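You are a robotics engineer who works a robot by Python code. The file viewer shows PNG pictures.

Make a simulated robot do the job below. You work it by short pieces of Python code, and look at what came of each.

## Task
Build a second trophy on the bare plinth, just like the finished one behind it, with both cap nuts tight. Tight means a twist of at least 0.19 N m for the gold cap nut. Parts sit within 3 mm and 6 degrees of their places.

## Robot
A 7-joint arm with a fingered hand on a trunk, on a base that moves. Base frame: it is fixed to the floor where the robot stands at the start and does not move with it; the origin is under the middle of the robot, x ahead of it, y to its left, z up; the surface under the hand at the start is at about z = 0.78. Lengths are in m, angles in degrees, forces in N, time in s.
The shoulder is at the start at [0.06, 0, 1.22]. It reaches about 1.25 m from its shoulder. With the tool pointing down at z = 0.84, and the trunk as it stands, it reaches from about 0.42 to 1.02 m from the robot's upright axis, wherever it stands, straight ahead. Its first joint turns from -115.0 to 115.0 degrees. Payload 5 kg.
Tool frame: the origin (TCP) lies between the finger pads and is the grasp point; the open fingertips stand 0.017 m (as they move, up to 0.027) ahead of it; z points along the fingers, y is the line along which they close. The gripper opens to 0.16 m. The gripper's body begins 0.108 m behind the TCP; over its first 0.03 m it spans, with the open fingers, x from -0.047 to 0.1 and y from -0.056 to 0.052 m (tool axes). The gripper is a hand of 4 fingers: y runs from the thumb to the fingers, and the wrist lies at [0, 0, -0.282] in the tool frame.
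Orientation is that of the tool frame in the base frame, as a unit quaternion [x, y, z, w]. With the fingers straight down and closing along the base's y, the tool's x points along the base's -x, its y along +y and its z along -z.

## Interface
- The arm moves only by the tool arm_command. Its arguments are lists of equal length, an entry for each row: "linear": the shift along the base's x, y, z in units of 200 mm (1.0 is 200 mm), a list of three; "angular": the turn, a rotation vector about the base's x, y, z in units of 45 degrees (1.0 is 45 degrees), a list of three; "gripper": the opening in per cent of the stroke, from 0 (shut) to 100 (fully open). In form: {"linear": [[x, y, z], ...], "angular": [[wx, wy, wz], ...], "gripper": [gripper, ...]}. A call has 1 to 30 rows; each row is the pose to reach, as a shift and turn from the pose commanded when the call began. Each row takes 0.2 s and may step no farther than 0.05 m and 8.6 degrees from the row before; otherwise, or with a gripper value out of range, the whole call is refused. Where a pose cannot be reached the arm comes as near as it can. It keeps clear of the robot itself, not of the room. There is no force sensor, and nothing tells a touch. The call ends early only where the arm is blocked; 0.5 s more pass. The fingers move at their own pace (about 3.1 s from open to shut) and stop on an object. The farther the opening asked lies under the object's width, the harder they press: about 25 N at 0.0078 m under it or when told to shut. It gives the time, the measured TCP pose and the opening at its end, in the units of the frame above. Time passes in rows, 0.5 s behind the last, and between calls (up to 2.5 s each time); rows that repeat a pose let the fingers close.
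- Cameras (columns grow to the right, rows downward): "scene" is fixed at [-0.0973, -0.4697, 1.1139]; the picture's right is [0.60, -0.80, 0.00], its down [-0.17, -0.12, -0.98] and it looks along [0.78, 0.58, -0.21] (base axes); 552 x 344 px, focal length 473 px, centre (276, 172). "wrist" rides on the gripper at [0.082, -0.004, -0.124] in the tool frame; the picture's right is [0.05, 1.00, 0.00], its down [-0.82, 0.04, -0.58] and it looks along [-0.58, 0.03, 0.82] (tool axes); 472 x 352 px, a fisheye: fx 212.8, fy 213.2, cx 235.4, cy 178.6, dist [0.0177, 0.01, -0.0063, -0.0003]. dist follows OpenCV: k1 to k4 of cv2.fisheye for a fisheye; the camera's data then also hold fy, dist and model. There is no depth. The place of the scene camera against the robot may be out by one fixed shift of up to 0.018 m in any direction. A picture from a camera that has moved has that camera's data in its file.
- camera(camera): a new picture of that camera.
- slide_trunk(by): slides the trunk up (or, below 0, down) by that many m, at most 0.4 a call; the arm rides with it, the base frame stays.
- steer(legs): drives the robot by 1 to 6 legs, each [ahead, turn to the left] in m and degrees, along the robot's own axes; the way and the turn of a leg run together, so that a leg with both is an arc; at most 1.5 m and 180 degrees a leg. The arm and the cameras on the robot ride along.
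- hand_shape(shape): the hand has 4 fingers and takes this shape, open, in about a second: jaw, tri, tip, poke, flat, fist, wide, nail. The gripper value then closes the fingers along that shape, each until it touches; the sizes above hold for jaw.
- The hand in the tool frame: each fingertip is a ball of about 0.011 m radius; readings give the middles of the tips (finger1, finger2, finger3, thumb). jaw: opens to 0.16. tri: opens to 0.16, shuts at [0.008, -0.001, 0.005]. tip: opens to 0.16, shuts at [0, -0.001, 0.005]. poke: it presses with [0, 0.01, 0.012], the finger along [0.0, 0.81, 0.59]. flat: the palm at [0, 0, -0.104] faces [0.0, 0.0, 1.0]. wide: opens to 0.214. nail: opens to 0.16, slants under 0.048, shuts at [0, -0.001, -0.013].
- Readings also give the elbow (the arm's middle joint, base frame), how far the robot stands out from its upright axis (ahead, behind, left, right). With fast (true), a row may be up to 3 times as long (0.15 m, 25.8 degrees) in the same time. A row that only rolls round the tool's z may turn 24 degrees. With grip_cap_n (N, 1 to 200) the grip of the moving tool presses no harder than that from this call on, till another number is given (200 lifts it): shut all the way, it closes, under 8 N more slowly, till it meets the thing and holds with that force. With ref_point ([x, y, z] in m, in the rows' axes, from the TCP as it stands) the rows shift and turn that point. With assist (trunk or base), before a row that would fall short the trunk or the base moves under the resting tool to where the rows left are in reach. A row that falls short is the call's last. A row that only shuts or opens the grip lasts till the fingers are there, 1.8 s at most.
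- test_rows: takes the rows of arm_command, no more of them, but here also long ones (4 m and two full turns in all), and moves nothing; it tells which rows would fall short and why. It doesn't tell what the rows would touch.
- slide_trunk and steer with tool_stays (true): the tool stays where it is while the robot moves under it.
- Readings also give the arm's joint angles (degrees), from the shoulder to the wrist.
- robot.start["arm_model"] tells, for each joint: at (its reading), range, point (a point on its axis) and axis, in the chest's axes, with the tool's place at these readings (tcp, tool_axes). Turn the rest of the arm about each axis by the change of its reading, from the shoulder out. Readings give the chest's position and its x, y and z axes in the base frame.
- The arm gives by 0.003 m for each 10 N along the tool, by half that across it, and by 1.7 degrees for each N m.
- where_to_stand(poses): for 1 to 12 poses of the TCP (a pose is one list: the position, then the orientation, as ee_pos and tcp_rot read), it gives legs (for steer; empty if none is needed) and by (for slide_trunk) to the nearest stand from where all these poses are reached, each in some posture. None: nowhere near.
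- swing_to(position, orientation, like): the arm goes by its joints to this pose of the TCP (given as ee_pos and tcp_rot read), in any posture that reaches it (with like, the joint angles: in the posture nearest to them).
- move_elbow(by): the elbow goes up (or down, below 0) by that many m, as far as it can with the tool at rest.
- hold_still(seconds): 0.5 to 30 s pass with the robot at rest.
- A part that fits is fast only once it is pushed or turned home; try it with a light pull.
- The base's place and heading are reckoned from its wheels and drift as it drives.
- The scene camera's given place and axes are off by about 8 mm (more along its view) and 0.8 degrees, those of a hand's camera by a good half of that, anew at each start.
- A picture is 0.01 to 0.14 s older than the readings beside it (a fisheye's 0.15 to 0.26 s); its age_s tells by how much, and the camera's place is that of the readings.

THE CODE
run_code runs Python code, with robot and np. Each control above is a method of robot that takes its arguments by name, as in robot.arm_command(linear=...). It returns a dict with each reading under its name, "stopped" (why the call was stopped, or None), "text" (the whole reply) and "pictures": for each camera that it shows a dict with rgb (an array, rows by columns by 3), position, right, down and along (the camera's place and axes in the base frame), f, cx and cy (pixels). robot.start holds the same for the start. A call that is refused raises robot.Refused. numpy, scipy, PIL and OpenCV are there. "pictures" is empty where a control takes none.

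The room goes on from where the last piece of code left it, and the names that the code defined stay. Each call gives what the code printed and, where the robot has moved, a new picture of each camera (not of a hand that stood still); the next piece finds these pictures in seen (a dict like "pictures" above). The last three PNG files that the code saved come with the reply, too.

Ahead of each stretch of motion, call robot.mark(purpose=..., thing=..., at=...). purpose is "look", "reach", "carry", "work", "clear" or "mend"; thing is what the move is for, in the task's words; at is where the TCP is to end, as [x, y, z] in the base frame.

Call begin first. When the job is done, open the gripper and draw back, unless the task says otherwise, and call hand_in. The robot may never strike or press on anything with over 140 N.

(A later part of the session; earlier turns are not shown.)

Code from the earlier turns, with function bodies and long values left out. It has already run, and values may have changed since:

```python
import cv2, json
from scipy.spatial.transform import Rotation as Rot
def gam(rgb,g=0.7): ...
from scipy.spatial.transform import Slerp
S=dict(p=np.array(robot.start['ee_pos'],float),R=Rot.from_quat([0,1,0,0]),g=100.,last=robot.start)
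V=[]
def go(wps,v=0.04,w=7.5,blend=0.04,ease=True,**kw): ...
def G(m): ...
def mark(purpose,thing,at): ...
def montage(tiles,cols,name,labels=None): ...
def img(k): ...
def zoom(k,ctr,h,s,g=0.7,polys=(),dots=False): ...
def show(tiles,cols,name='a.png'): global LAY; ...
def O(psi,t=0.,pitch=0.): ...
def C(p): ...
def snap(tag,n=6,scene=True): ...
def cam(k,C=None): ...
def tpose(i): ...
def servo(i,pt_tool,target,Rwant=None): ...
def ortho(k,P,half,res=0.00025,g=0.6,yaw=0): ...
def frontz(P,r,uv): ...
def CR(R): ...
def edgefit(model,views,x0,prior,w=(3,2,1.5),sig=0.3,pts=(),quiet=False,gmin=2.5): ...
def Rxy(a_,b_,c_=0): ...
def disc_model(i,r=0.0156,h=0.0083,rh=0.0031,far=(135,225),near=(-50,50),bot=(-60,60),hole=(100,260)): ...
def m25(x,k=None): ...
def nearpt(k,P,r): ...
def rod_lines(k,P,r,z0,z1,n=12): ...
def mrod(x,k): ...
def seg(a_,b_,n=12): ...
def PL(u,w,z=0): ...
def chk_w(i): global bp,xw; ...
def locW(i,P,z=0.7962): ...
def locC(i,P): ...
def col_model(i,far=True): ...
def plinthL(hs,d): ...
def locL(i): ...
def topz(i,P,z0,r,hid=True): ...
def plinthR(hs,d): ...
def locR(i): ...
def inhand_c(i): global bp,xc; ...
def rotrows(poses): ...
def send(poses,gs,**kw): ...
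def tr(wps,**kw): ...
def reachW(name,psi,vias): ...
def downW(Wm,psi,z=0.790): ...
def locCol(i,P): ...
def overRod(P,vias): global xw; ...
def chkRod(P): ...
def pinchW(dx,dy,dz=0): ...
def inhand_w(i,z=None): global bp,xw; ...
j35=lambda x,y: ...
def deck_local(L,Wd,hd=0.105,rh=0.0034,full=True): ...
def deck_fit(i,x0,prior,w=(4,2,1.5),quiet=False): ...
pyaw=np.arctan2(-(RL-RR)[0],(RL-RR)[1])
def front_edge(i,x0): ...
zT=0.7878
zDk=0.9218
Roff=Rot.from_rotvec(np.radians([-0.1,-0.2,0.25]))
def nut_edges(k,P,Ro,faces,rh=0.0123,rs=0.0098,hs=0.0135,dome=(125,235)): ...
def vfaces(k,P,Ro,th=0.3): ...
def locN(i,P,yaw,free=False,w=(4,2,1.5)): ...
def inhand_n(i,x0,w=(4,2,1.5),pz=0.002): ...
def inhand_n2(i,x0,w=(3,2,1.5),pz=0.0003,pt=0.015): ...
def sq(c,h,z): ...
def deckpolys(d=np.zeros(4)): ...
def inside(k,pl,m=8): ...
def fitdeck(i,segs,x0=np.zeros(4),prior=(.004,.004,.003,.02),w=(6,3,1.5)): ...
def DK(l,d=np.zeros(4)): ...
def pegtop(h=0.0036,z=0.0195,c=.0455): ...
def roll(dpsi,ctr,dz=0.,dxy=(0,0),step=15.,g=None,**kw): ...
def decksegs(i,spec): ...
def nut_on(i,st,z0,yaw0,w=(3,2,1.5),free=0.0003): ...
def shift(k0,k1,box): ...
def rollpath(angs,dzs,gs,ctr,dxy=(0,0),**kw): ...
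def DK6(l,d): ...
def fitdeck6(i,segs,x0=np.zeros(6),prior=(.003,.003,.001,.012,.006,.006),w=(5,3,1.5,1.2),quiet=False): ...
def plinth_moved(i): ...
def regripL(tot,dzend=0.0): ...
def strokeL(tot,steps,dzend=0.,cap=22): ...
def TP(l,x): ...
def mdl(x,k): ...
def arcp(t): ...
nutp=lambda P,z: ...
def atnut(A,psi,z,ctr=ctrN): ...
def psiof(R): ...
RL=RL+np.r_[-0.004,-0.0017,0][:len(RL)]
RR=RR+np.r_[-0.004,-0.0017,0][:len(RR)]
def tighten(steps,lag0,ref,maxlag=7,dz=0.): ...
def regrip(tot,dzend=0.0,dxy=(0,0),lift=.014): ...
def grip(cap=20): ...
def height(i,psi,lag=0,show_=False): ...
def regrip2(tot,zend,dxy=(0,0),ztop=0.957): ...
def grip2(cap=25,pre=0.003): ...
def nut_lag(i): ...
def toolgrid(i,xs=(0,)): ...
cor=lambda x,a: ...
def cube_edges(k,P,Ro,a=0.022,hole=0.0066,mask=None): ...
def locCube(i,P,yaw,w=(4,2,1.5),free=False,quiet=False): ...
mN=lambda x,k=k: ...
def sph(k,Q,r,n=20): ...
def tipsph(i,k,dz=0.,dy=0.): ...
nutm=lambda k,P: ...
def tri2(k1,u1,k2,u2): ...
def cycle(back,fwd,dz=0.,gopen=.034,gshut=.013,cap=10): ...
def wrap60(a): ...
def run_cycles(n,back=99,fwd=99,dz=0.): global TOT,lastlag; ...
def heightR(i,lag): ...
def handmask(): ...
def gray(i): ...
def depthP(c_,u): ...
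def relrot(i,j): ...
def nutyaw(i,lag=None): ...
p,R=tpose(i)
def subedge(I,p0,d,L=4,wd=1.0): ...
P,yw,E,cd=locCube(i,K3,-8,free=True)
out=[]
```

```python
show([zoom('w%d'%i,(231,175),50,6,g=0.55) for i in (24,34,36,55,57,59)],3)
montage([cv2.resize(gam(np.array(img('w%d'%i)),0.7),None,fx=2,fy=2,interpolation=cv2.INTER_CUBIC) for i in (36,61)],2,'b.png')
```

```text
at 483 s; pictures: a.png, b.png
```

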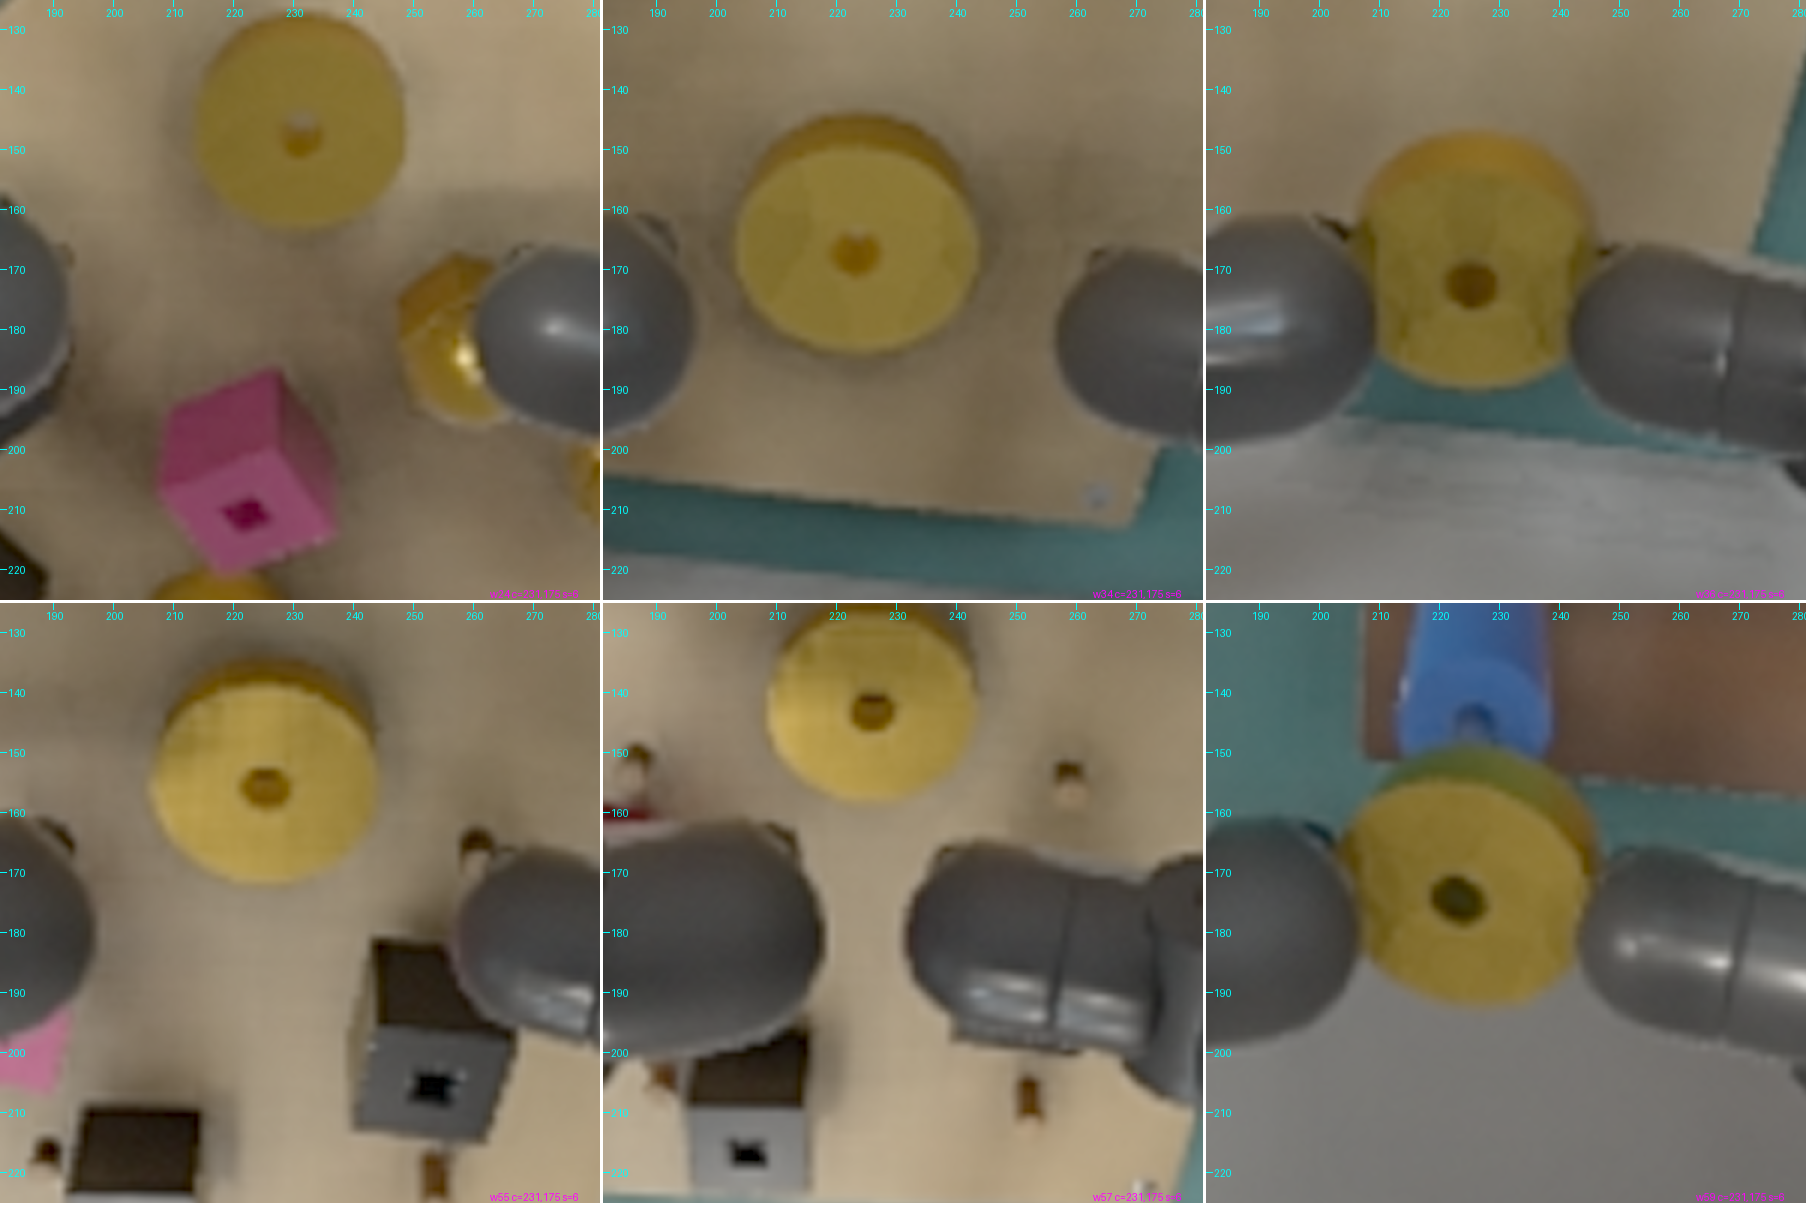

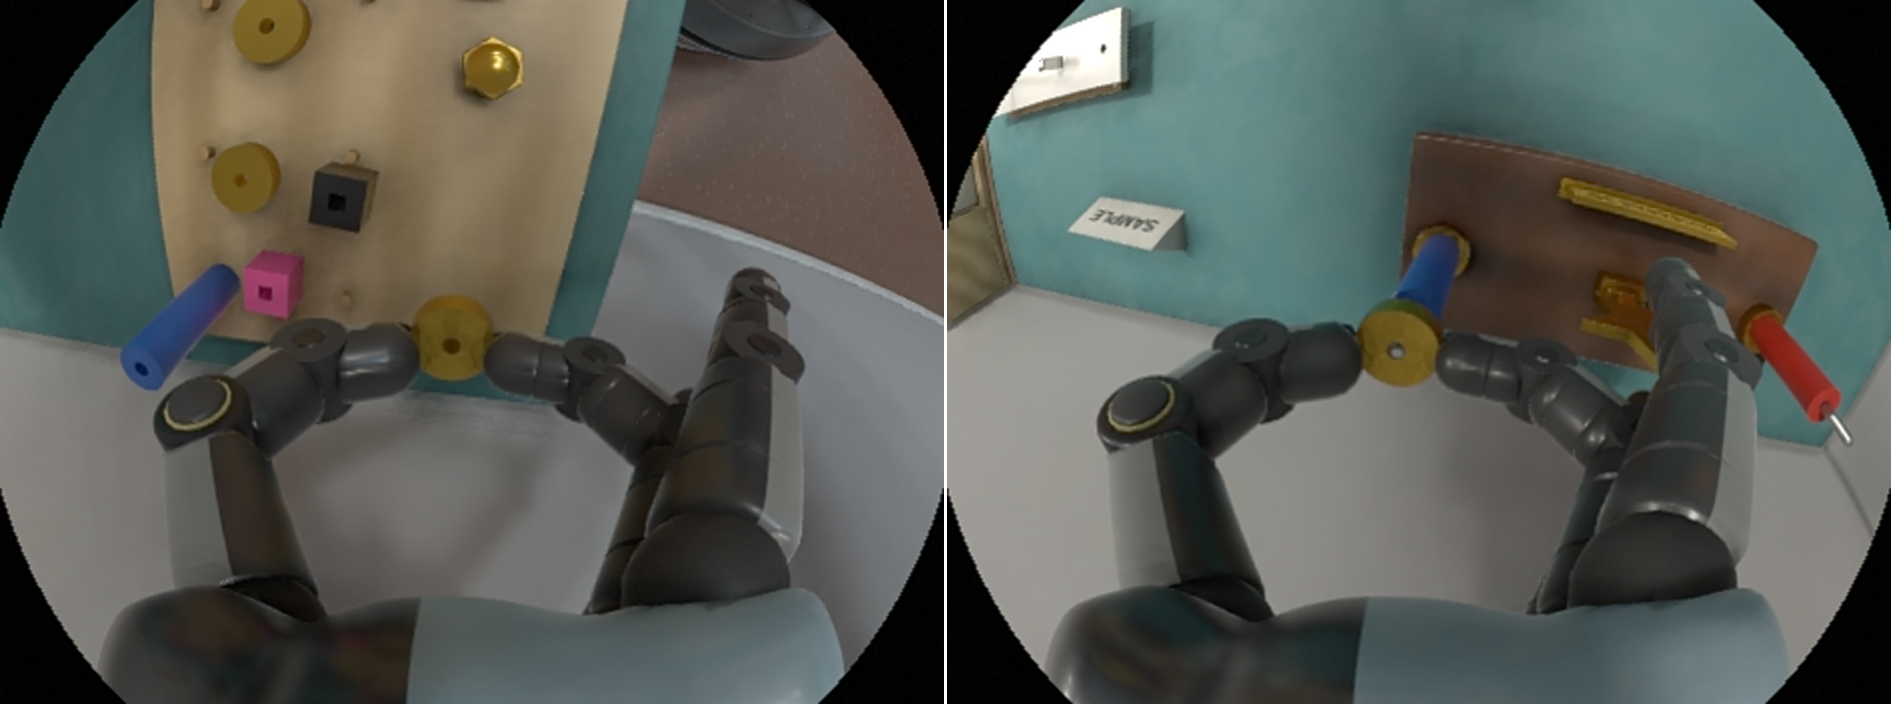

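```python
TILT=-3.
def pickcube(i,P,yw,psi,z=0.8097,cap=10,dx=0.,gopen=.031,thing='cube'):
    Rw=O(psi,TILT); tgt=np.r_[P[:2],z-0.005]
    pc,Rc=servo(i,[dx,0.0018,0.005],tgt,Rw); p0=S['p'].copy(); R0=S['R']
    mark('reach',thing,pc+S['off'])
    go([(np.r_[pc[:2],pc[2]+0.022],Rc,G(gopen+.002)),(pc,Rc,G(gopen))],v=0.014,w=5,blend=0.008)
    snap('at cube',n=4,scene=False)
    return pc,Rc
i=192; Pk=P.copy(); ywk=yw
pickcube(i,Pk,ywk,90+ywk,thing='first black cube'); i=len(V)-1
CD=[0.0214,0.0062]
P,yw,E,cd=locCube(i,Pk,ywk); p,R=tpose(i); print(P,yw,'in tool',R.inv().apply(P+[0,0,.016]-p)*1000)
show([zoom('w%d'%i,P+[0,0,.011],40,10,polys=E,dots=True)],1)
```

```text
V193 at cube: tp=[0.5776 0.5273 0.8123] cam-cmd=[2.9 0.8 1.1] read-cmd=[3.8 1.  1.2] dR=[-0.08 -0.29  0.23] op=0.0317 J=[-20.6, 78.4, 41.9, 92.1, -70.7, 41.3, -73.3]
   tips=[[29.1, 25.9, 6.0], [0.8, 26.1, 6.5], [-30.2, 24.8, 5.9], [0.4, -26.1, 3.4]]
Traceback (most recent call last):
  File "code217", line 12, in <module>
    P,yw,E,cd=locCube(i,Pk,ywk); p,R=tpose(i); print(P,yw,'in tool',R.inv().apply(P+[0,0,.016]-p)*1000)
              ~~~~~~~^^^^^^^^^^
  File "code169", line 19, in locCube
    x=edgefit(m,[k],np.r_[P[:2],np.radians(yaw),CD],np.r_[.003,.003,.2,[.001 if free else 1e-5]*2],w=w,quiet=quiet); return np.r_[x[:2],zT],np.degrees(x[2]),m(x),x[3:]
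  File "code57", line 25, in edgefit
    s=least_squares(res,x,x_scale=0.001); x=s.x
  File "code57", line 22, in res
    r=((proj(cams[k],np.concatenate(model(x,k)))-U)*N).sum(1)*Wt/sig; o_.append(np.sign(r)*np.sqrt(2*np.log1p(r*r/2)))
        ~~~~~~~~~~~~~~~~~~~~~~~~~~~~~~~~~~~~~~~~^~
ValueError: operands could not be broadcast together with shapes (56,2) (50,2)
at 484 s; pictures: scene, wrist
```

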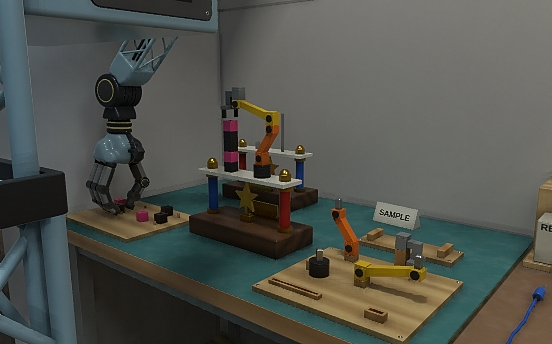

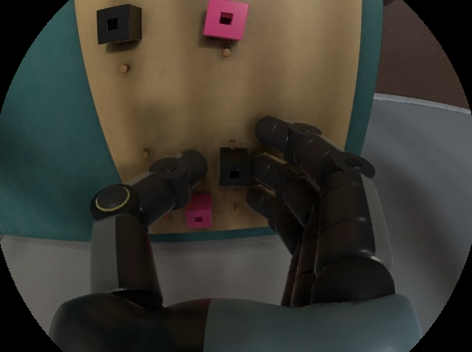

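```python
def cube_vis(k,P,Ro,a=0.0214):
    l=Ro.inv().apply(cam(k)['position']-P); return [l@np.array(n)>a/2+0.012 for n in[(0,1,0),(-1,0,0),(0,-1,0),(1,0,0)]]
def cube_edges(k,P,Ro,a=0.022,hole=0.0066,vis=None,sides=True):
    h=a/2; L=[]; vis=vis or cube_vis(k,P,Ro,a)
    cs=[np.array([h*sx,h*sy,0]) for sx,sy in[(1,1),(-1,1),(-1,-1),(1,-1)]]; up=np.array([0,0,a])
    for j in range(4):
        A,B=cs[j],cs[(j+1)%4]; e=seg(A*.85+B*.15,A*.15+B*.85,6)
        if sides or vis[j] or vis[j-2]: L.append(e+up)
        if vis[j]: L.append(e)
        if vis[j]!=vis[j-1]: L.append(seg(A+up*.15,A+up*.7,4))
        L.append(seg(A*.7+B*.3,A*.3+B*.7,3)*hole/a+up)
    return [P+Ro.apply(e) for e in L]
def locCube(i,P,yaw,w=(4,2,1.5),free=False,quiet=False,sides=True):
    k='w%d'%i; vis=cube_vis(k,np.r_[P[:2],zT],Rxy(0,0,np.radians(yaw))); m=lambda x,k=k:cube_edges(k,np.r_[x[:2],zT],Rxy(0,0,x[2]),*x[3:5],vis=vis,sides=sides)
    x=edgefit(m,[k],np.r_[P[:2],np.radians(yaw),CD],np.r_[.003,.003,.2,[.001 if free else 1e-5]*2],w=w,quiet=quiet); return np.r_[x[:2],zT],np.degrees(x[2]),m(x),x[3:]
snap('at cube again',n=8,scene=False); i=len(V)-1
P,yw,E,cd=locCube(i,Pk,ywk,free=True); p,R=tpose(i); print(P,yw,cd,'in tool',R.inv().apply(P+[0,0,.016]-p)*1000)
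show([zoom('w%d'%i,P+[0,0,.011],40,10,polys=E,dots=True,g=0.5)],1)
r=robot.camera(camera='wrist'); print(r.keys()); print(r['text'][:600])
```

```text
V194 at cube again: tp=[0.5776 0.5273 0.8123] cam-cmd=[2.9 0.8 1.1] read-cmd=[3.8 1.  1.2] dR=[-0.08 -0.29  0.23] op=0.0317 J=[-20.6, 78.4, 41.9, 92.1, -70.7, 41.3, -73.3]
   tips=[[29.1, 25.9, 6.0], [0.8, 26.1, 6.5], [-30.2, 24.8, 5.9], [0.4, -26.1, 3.4]]
edgefit rms 0.73 x [ 0.5725  0.5308 -0.1499  0.0215  0.0065] sd [0.0001 0.0001 0.0084 0.0001 0.0001]
[0.5725 0.5308 0.7878] -8.586995543270676 [0.0215 0.0065] in tool [-2.6448  5.0727  8.8144]
dict_keys(['stopped', 'text', 'taken', 'pictures'])
taken
at 484 s; pictures: a.png
```

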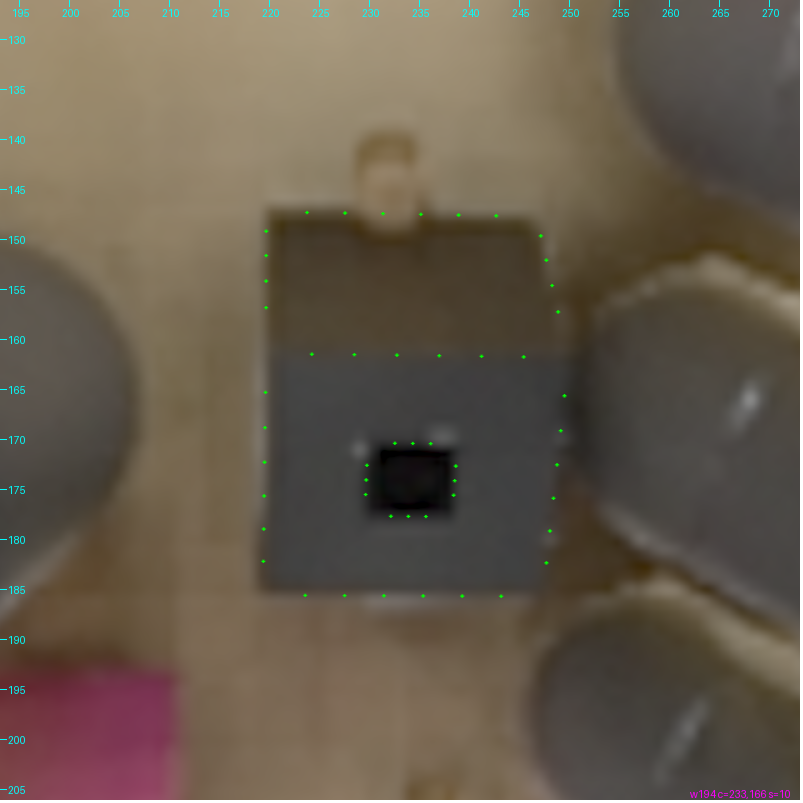

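```python
def pinch(dt,dz,cap=10,g=0.010,thing='cube'):
    P_=S['p']+S['R'].apply([dt[0],dt[1],0])*[1,1,0]+[0,0,dz]
    send([(P_,S['R'])]*4,[G(.027),G(g),G(g),G(g)],grip_cap_n=cap)
    print((np.array(S['last']['fingertips'])*1000).round(1).tolist(),S['last']['opening'],S['last']['ee_pos'])
pinch((-0.0015,0.0028),-0.0012,g=0.0)
snap('cube pinched',n=6,scene=False); i=len(V)-1
P,yw,E,cd=locCube(i,P,yw,sides=False); p,R=tpose(i); print(P,yw,cd,'in tool',R.inv().apply(P+[0,0,.016]-p)*1000)
show([zoom('w%d'%i,P+[0,0,.011],40,10,polys=E,dots=True,g=0.5)],1)
```

```text
[[30.8, 9.9, 6.1], [0.7, 21.1, 7.4], [-30.3, 7.2, 6.0], [0.2, -23.6, 3.5]] 0.0138 [0.5752, 0.528, 0.8109]
V195 cube pinched: tp=[0.5753 0.5285 0.8109] cam-cmd=[3.2 0.1 0.8] read-cmd=[ 3.1 -0.4  0.9] dR=[ 0.01 -0.27  0.11] op=0.0138 J=[-20.9, 78.4, 41.7, 92.1, -70.9, 41.2, -73.0]
   tips=[[30.8, 9.9, 6.1], [0.7, 21.1, 7.4], [-30.3, 7.2, 6.0], [0.2, -23.6, 3.5]]
edgefit rms 0.98 x [ 0.5748  0.5304 -0.1405  0.0214  0.0062] sd [0.0001 0.0001 0.0118 0.     0.    ]
[0.5748 0.5304 0.7878] -8.0519035270632 [0.0214 0.0062] in tool [-1.7793  0.4329  7.0981]
at 486 s; pictures: scene, wrist, a.png
```

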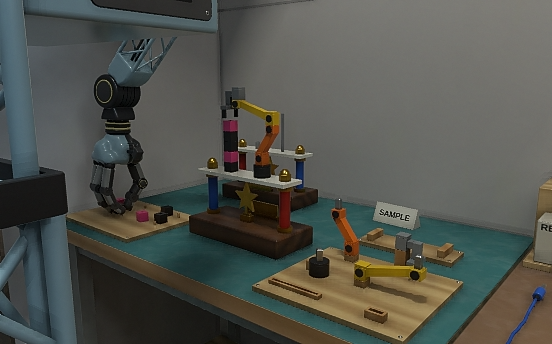

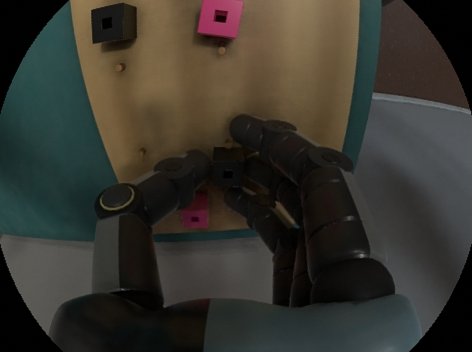

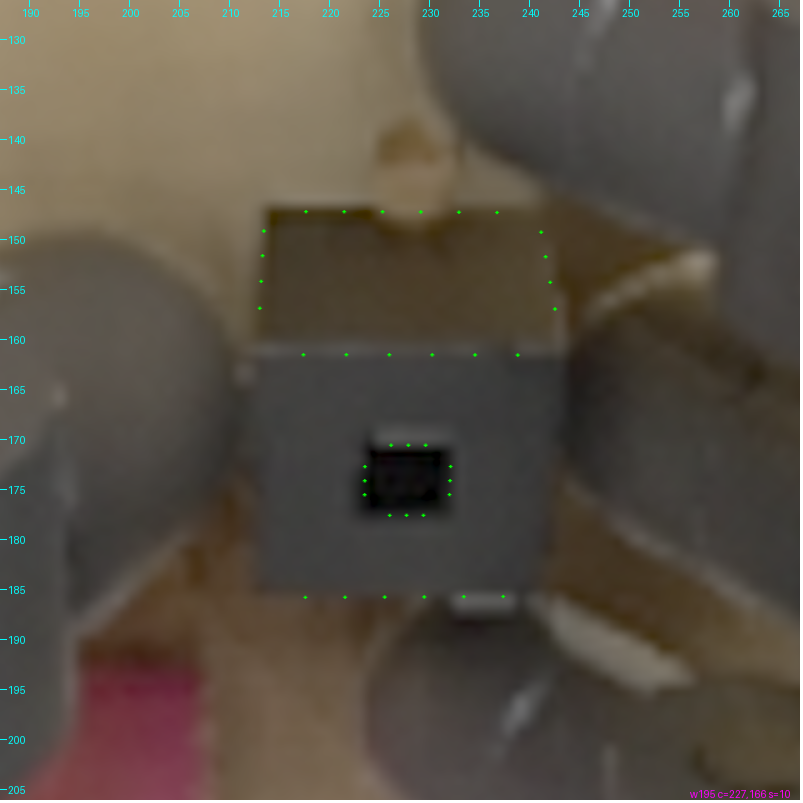

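```python
mark('carry','first black cube',[0.9296,0.279,1.06])
P_=S['p'].copy()
send([(P_+[0,0,d],S['R']) for d in (.003,.011,.024,.036,.042)],[0]*5)
snap('cube lifted',n=6,scene=False); i=len(V)-1
show([zoom('w%d'%j,(228,165),40,10,g=0.5) for j in (i-1,i)],2)
```

```text
V196 cube lifted: tp=[0.5763 0.5304 0.8524] cam-cmd=[4.2 1.9 0.4] read-cmd=[3.3 2.3 0.4] dR=[-0.04 -0.27  0.08] op=0.0077 J=[-19.5, 75.5, 44.0, 94.2, -69.6, 43.3, -73.3]
   tips=[[30.0, 2.6, 4.5], [0.7, 21.1, 7.4], [-29.4, 0.1, 3.6], [0.0, -18.7, 2.8]]
at 487 s; pictures: scene, wrist, a.png
```

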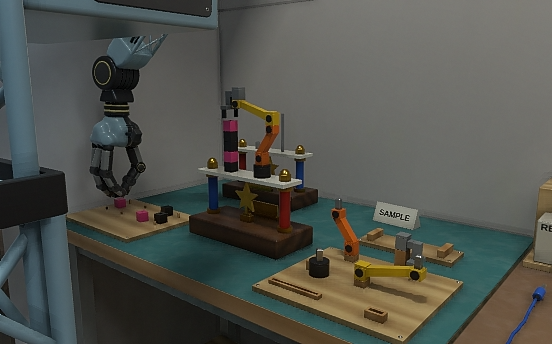

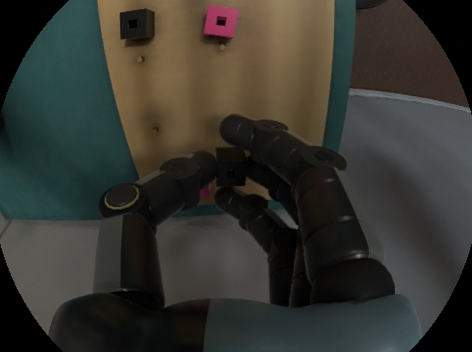

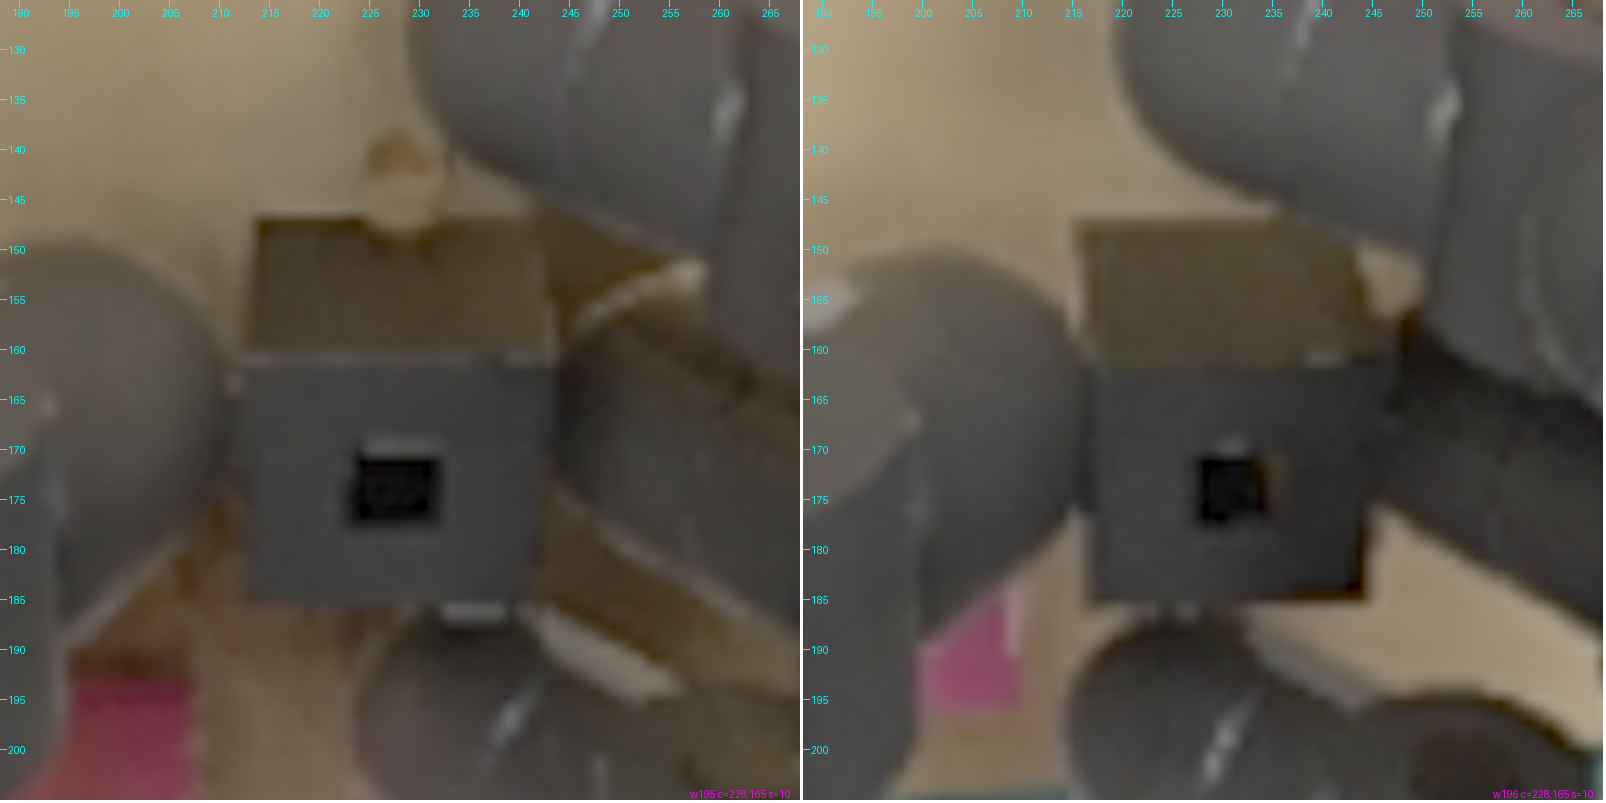

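```python
def cube_in_hand(i,l0,R0,prior=(.002,.003,.0005,.1,.1,.1),w=(4,2,1.5)):
    """l0: centre of cube in tool frame, R0: cube axes in the tool frame"""
    k='w%d'%i; p,R=tpose(i); a=CD[0]
    def pose(x):
        Rl=Rot.from_rotvec(x[3:6])*R0; return l0+x[:3],Rl
    def wp(x):
        l,Rl=pose(x); Ro=R*Rl; return p+R.apply(l)-Ro.apply([0,0,a/2]),Ro
    vis=cube_vis(k,*wp(np.zeros(6)))
    def m(x,k=k):
        P,Ro=wp(x); L=cube_edges(k,P,Ro,*CD,vis=vis,sides=False); h=a/2
        n=[np.array(q) for q in[(0,1,0),(-1,0,0),(0,-1,0),(1,0,0)]][vis.index(True)]; t=np.cross([0,0,1],n)
        for s_ in(1,-1): L.append(P+Ro.apply(seg(s_*h*t-.85*h*n+[0,0,a],s_*h*t-.35*h*n+[0,0,a],4)))
        return L
    x=edgefit(m,[k],np.zeros(6),np.array(prior),w=w); l,Rl=pose(x)
    print('cube in tool',(l*1000).round(1),'turn',np.degrees(x[3:]).round(1),'up in tool',Rl.apply([0,0,1]).round(3))
    return l,Rl,m(x)
p,R=tpose(195); l0=R.inv().apply(P+[0,0,CD[0]/2]-p); R0=R.inv()*Rxy(0,0,np.radians(yw)); print(l0,R0.apply([0,0,1]))
lC,RC,E=cube_in_hand(196,l0+[0,.002,0],R0)
show([zoom('w196',(228,165),40,10,g=0.5,polys=E,dots=True)],1)
```

```text
[-0.0017  0.0001  0.0124] [-0.007   0.0536 -0.9985]
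edgefit rms 0.87 x [ 0.0006 -0.0003 -0.0004  0.0607  0.0157  0.0244] sd [0.0002 0.0001 0.0004 0.0199 0.0071 0.013 ]
cube in tool [-1.2  1.9 12. ] turn [3.5 0.9 1.4] up in tool [-0.025  0.114 -0.993]
at 487 s; pictures: a.png
```

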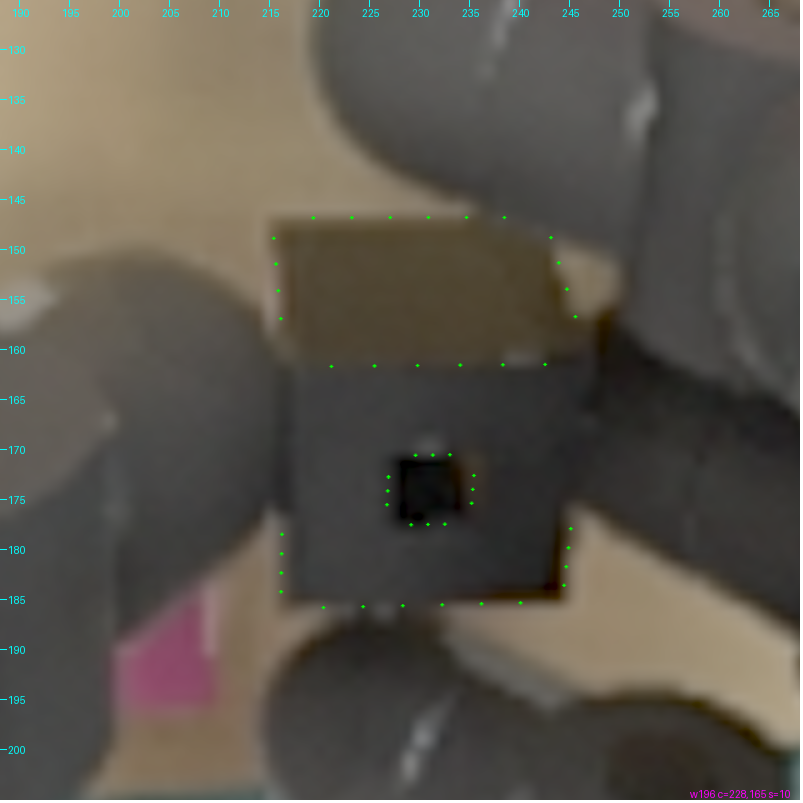

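```python
SQ=np.array([0.9296,0.279,1.026])
def carrycube(lC,RC,via,k90=0,h=0.014):
    Ro=Rot.from_euler('z',np.degrees(pyaw)+90*k90,degrees=True); Rw=Ro*RC.inv()
    pe=SQ+[0,0,h+CD[0]/2]-Rw.apply(lC); S['off']=np.array([0.0025,0.0012,-0.001]); pc=C(pe); Rc=CR(Rw)
    sl=Slerp([0,1],Rot.concatenate([S['R'],Rc]))
    wps=[(np.array(q),sl([(j+1)/(len(via)+1)])[0],None) for j,q in enumerate(via)]+[(pc+[-.012,.01,.012],Rc,None),(pc,Rc,None)]
    print(psiof(Rw),pe,tr(wps)); go(wps,v=0.042,w=7); snap('cube over rod',n=8)
from scipy.spatial.transform import Slerp
carrycube(lC,RC,[(0.62,0.51,0.93),(0.80,0.41,1.06)])
i=len(V)-1
lC,RC,E=cube_in_hand(i,lC,RC,prior=(.002,.003,.0002,.05,.05,.05))
show([zoom('w%d'%i,(228,150),55,7,g=0.6,polys=E+[seg(SQ,SQ-[0,0,.104],12)],dots=True)],1)
```

```text
87.94862056906811 [0.9328 0.2774 1.0624] every row is in reach (15 rows)
V197 cube over rod: tp=[0.9329 0.2792 1.0653] cam-cmd=[2.6 3.  1.9] read-cmd=[3.3 2.9 1.2] dR=[-0.27 -0.05  0.04] op=0.0066 J=[7.8, 72.8, 57.9, 66.1, -53.4, 73.2, -131.7]
   tips=[[30.9, 1.5, 5.1], [0.7, 21.1, 7.4], [-29.9, -1.2, 3.5], [0.0, -18.7, 2.8]]
edgefit rms 0.78 x [ 0.0001 -0.0003 -0.0001  0.0109  0.0026 -0.0048] sd [0.0001 0.0001 0.0002 0.0154 0.0073 0.0119]
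cube in tool [-1.1  1.6 12. ] turn [ 0.6  0.1 -0.3] up in tool [-0.027  0.125 -0.992]
at 491 s; pictures: scene, wrist, a.png
```

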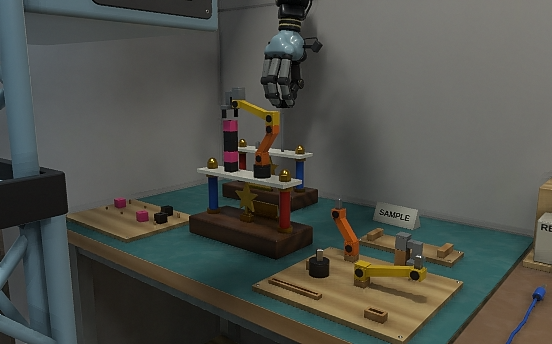

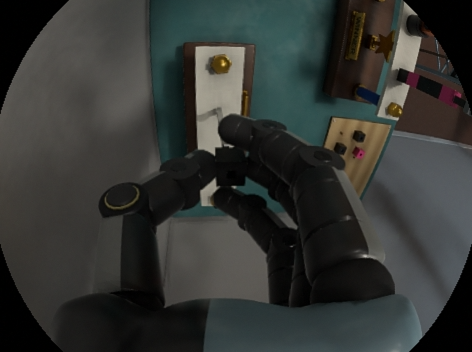

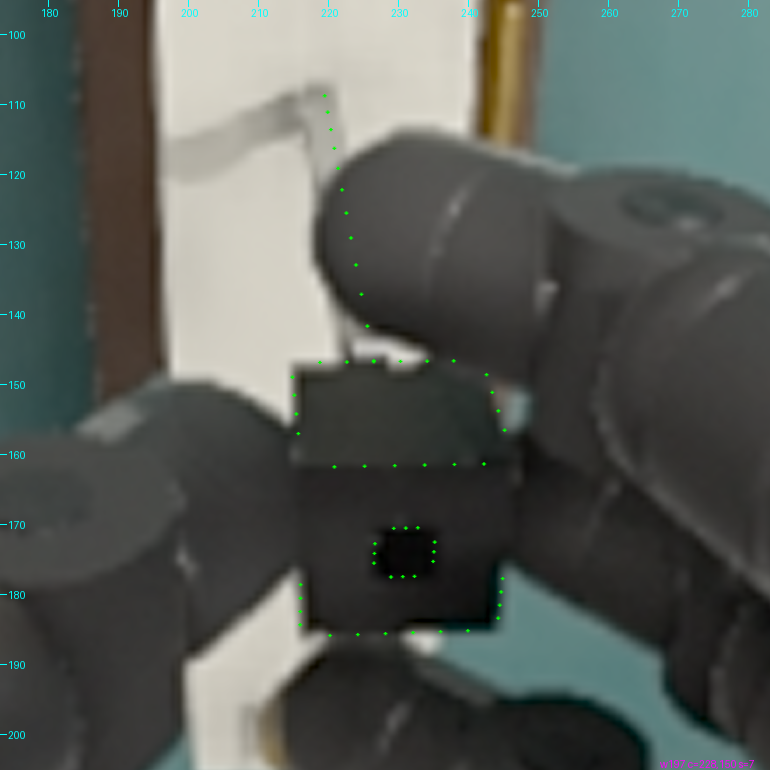

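```python
RW=0.0055
def rod_edges(k,base,Rr,z0,z1,n=8,top=False,foot=False,w=RW):
    l=Rr.inv().apply(cam(k)['position']-base); h=w/2; L=[]
    cs=[np.array([h*sx,h*sy,0]) for sx,sy in[(1,1),(-1,1),(-1,-1),(1,-1)]]
    az=[np.arctan2(np.cross(-l[:2],c[:2]-l[:2]),(-l[:2])@(c[:2]-l[:2])) for c in cs]
    return [base+Rr.apply(seg(cs[j]+[0,0,z0],cs[j]+[0,0,z1],n)) for j in(int(np.argmin(az)),int(np.argmax(az)))]
i=197; k='w%d'%i
segs=decksegs(i,[('+x',-0.12,-0.03),('-x',-0.12,-0.04),('-y',-0.025,0.025),('+x',0.09,0.12),('+y',0.0,0.025)])
xd,Ed=fitdeck(i,segs,prior=(.004,.004,.002,.02))
base=DK([0,-0.045,0],xd); print('rod foot by deck',base)
Rr=Rot.from_euler('z',pyaw+xd[3])
m=lambda x,k=k:rod_edges(k,base+[x[0],0,0],Rr,0.003,0.022,6)+[base+[x[0],x[1],0]+Rr.apply(seg([-.0015,-RW/2,0],[.0015,-RW/2,0],3))]
xr=edgefit(m,[k],np.zeros(2),np.array([.002,.002]),w=(2,1.5)); foot=base+[*xr,0]; print('foot',foot)
p,R=tpose(i); cb=p+R.apply(lC+RC.apply([0,0,-CD[0]/2])); print('cube bottom',cb,'axis',(R*RC).as_euler('xyz',degrees=True))
show([zoom(k,(225,100),70,6,g=0.9,polys=Ed+m(xr),dots=True),zoom(k,(222,128),28,15,g=0.9,polys=m(xr)+rod_edges(k,foot,Rr,0.03,0.104,10),dots=True)],2)
```

```text
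edgefit rms 0.63 x [ 0.0012 -0.0003  0.0016  0.0105] sd [0.0001 0.0001 0.0004 0.0013]
rod foot by deck [0.9313 0.2787 0.9234]
edgefit rms 0.83 x [-0.0004  0.0003] sd [0.0001 0.0002]
foot [0.9309 0.279  0.9234]
cube bottom [0.9301 0.2806 1.0429] axis [-0.2923 -0.4898 -2.6015]
at 491 s; pictures: a.png
```

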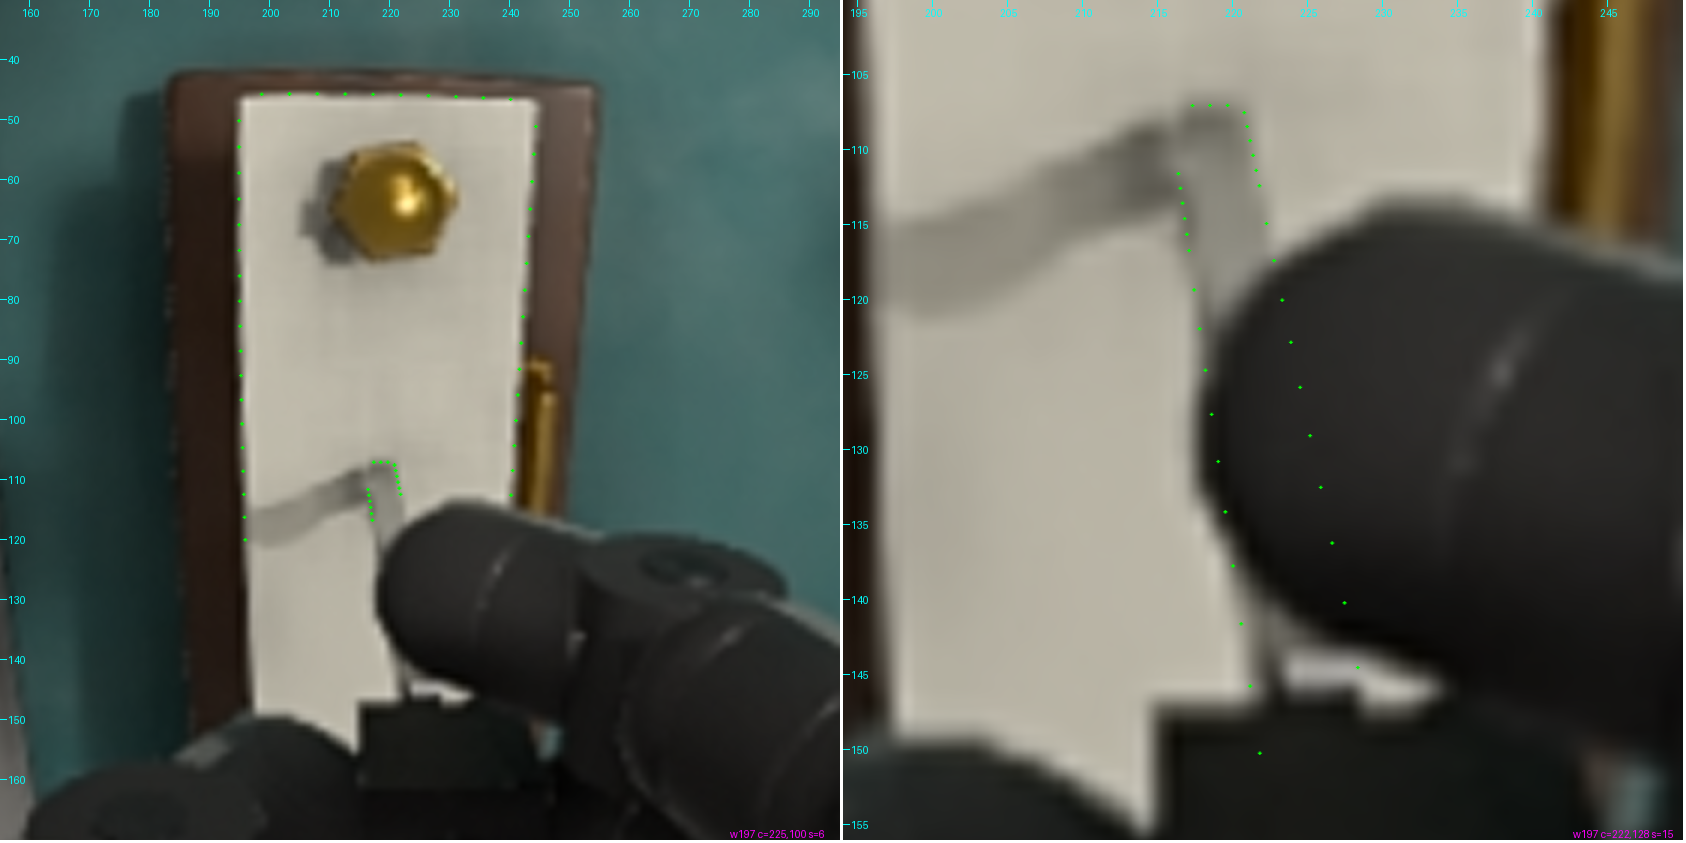

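```python
def rodview(i,lC,RC,quiet=False):
    k='w%d'%i; segs=decksegs(i,[('+x',-0.12,-0.03),('-x',-0.12,-0.045),('-y',-0.025,0.025)])
    xd,Ed=fitdeck(i,segs,x0=[0.0005,0,0.0005,0.009],prior=(.004,.004,.002,.01))
    foot=DK([-0.0003,-0.0448,0],xd); p,R=tpose(i); cb=p+R.apply(lC+RC.apply([0,0,-CD[0]/2]))
    print('foot',foot,'cube bottom',cb,'offset mm',((cb-foot-[0,0,.104])*1000).round(1),'cube axis',(R*RC).as_euler('xyz',degrees=True).round(1),'deck yaw',np.degrees(pyaw+xd[3]).round(1))
    return foot,cb,Ed+rod_edges(k,foot,Rot.from_euler('z',pyaw+xd[3]),0.003,min(.104,cb[2]-foot[2]),12)
P_=S['p']+[0.0007,-0.0016,-0.012]
send([(P_+[0,0,d],S['R']) for d in (.007,.002,0,0)],[0]*4)
snap('cube at tip',n=8,scene=False); i=len(V)-1
lC,RC,E=cube_in_hand(i,lC,RC,prior=(.002,.003,.0002,.03,.03,.03))
foot,cb,E2=rodview(i,lC,RC)
show([zoom('w%d'%i,(225,100),70,6,g=0.9,polys=E2,dots=True),zoom('w%d'%i,(225,135),28,15,g=0.7,polys=E2+E,dots=True)],2)
```

```text
V198 cube at tip: tp=[0.9361 0.274  1.0508] cam-cmd=[ 5.1 -0.6 -0.6] read-cmd=[4.2 1.6 0.4] dR=[-0.43 -0.22 -0.06] op=0.0066 J=[7.8, 73.5, 57.3, 66.0, -53.7, 72.5, -131.9]
   tips=[[30.9, 1.5, 5.1], [0.7, 21.1, 7.4], [-29.9, -1.2, 3.5], [0.0, -18.7, 2.8]]
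edgefit rms 0.65 x [-0.0001  0.      0.     -0.0046 -0.0024 -0.0036] sd [0.0001 0.0001 0.0002 0.0135 0.0065 0.0104]
cube in tool [-1.2  1.6 12. ] turn [-0.3 -0.1 -0.2] up in tool [-0.024  0.12  -0.992]
edgefit rms 0.52 x [ 0.0032 -0.0026  0.0015  0.0106] sd [0.0002 0.0001 0.0006 0.0024]
foot [0.9331 0.2765 0.9233] cube bottom [0.9333 0.2755 1.0284] offset mm [ 0.2 -1.   1.1] cube axis [-0.3 -0.4 -2.5] deck yaw -2.1
at 492 s; pictures: scene, wrist, a.png
```

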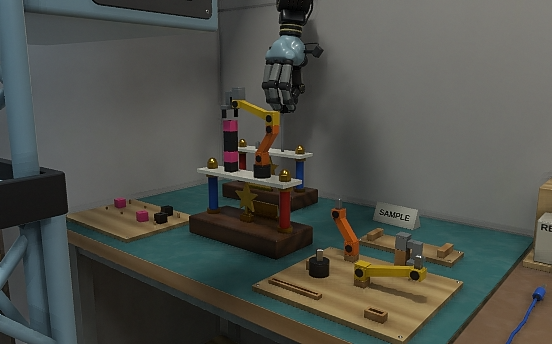

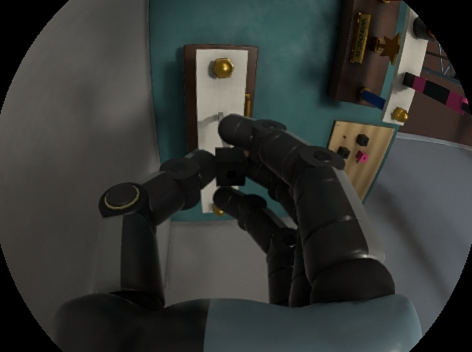

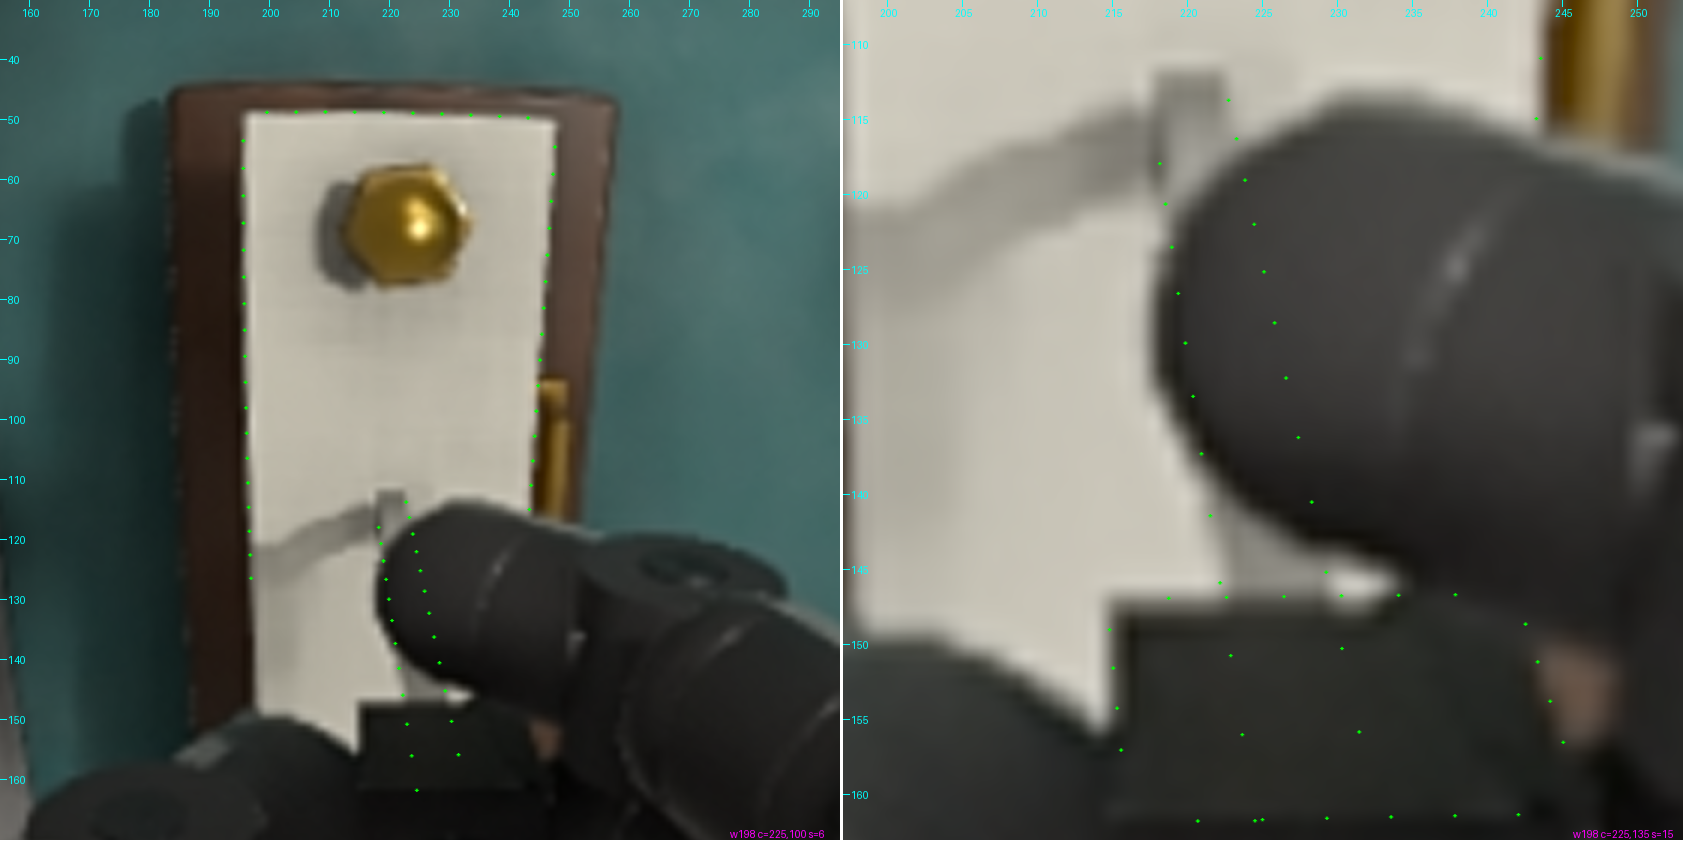

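```python
P_=S['p']+[-0.0003,0.0006,0]
send([(P_+[0,0,-d],S['R']) for d in (.0005,.003,.006,.008,.008)],[0]*5)
snap('cube on tip',n=8,scene=False); i=len(V)-1
lC2,RC2,E=cube_in_hand(i,lC,RC,prior=(.002,.003,.001,.1,.1,.1))
foot,cb,E2=rodview(i,lC2,RC2)
show([zoom('w%d'%i,(225,100),70,6,g=0.9,polys=E2,dots=True),zoom('w%d'%i,(228,150),42,10,g=0.6,polys=E2+E,dots=True)],2)
```

```text
V199 cube on tip: tp=[0.9342 0.2764 1.0432] cam-cmd=[ 3.6  1.2 -0.2] read-cmd=[2.9 0.9 0.9] dR=[-0.36 -0.14  0.05] op=0.0054 J=[7.7, 74.0, 56.9, 66.1, -53.9, 71.9, -131.9]
   tips=[[30.9, 1.5, 5.1], [-0.9, 19.3, 6.0], [-29.9, -1.2, 3.5], [0.6, -18.7, 3.9]]
edgefit rms 0.70 x [-0.0009 -0.0004  0.0007 -0.0566 -0.027  -0.0183] sd [0.0003 0.0001 0.0005 0.0172 0.0073 0.0134]
cube in tool [-2.   1.2 12.6] turn [-3.2 -1.5 -1.1] up in tool [ 0.005  0.064 -0.998]
edgefit rms 0.56 x [0.0017 0.0001 0.0007 0.012 ] sd [0.0002 0.0001 0.0006 0.0025]
foot [0.9316 0.2792 0.9225] cube bottom [0.9312 0.2791 1.0201] offset mm [-0.4 -0.1 -6.3] cube axis [ 1.5  2.9 -1.4] deck yaw -2.0
at 493 s; pictures: scene, wrist, a.png
```

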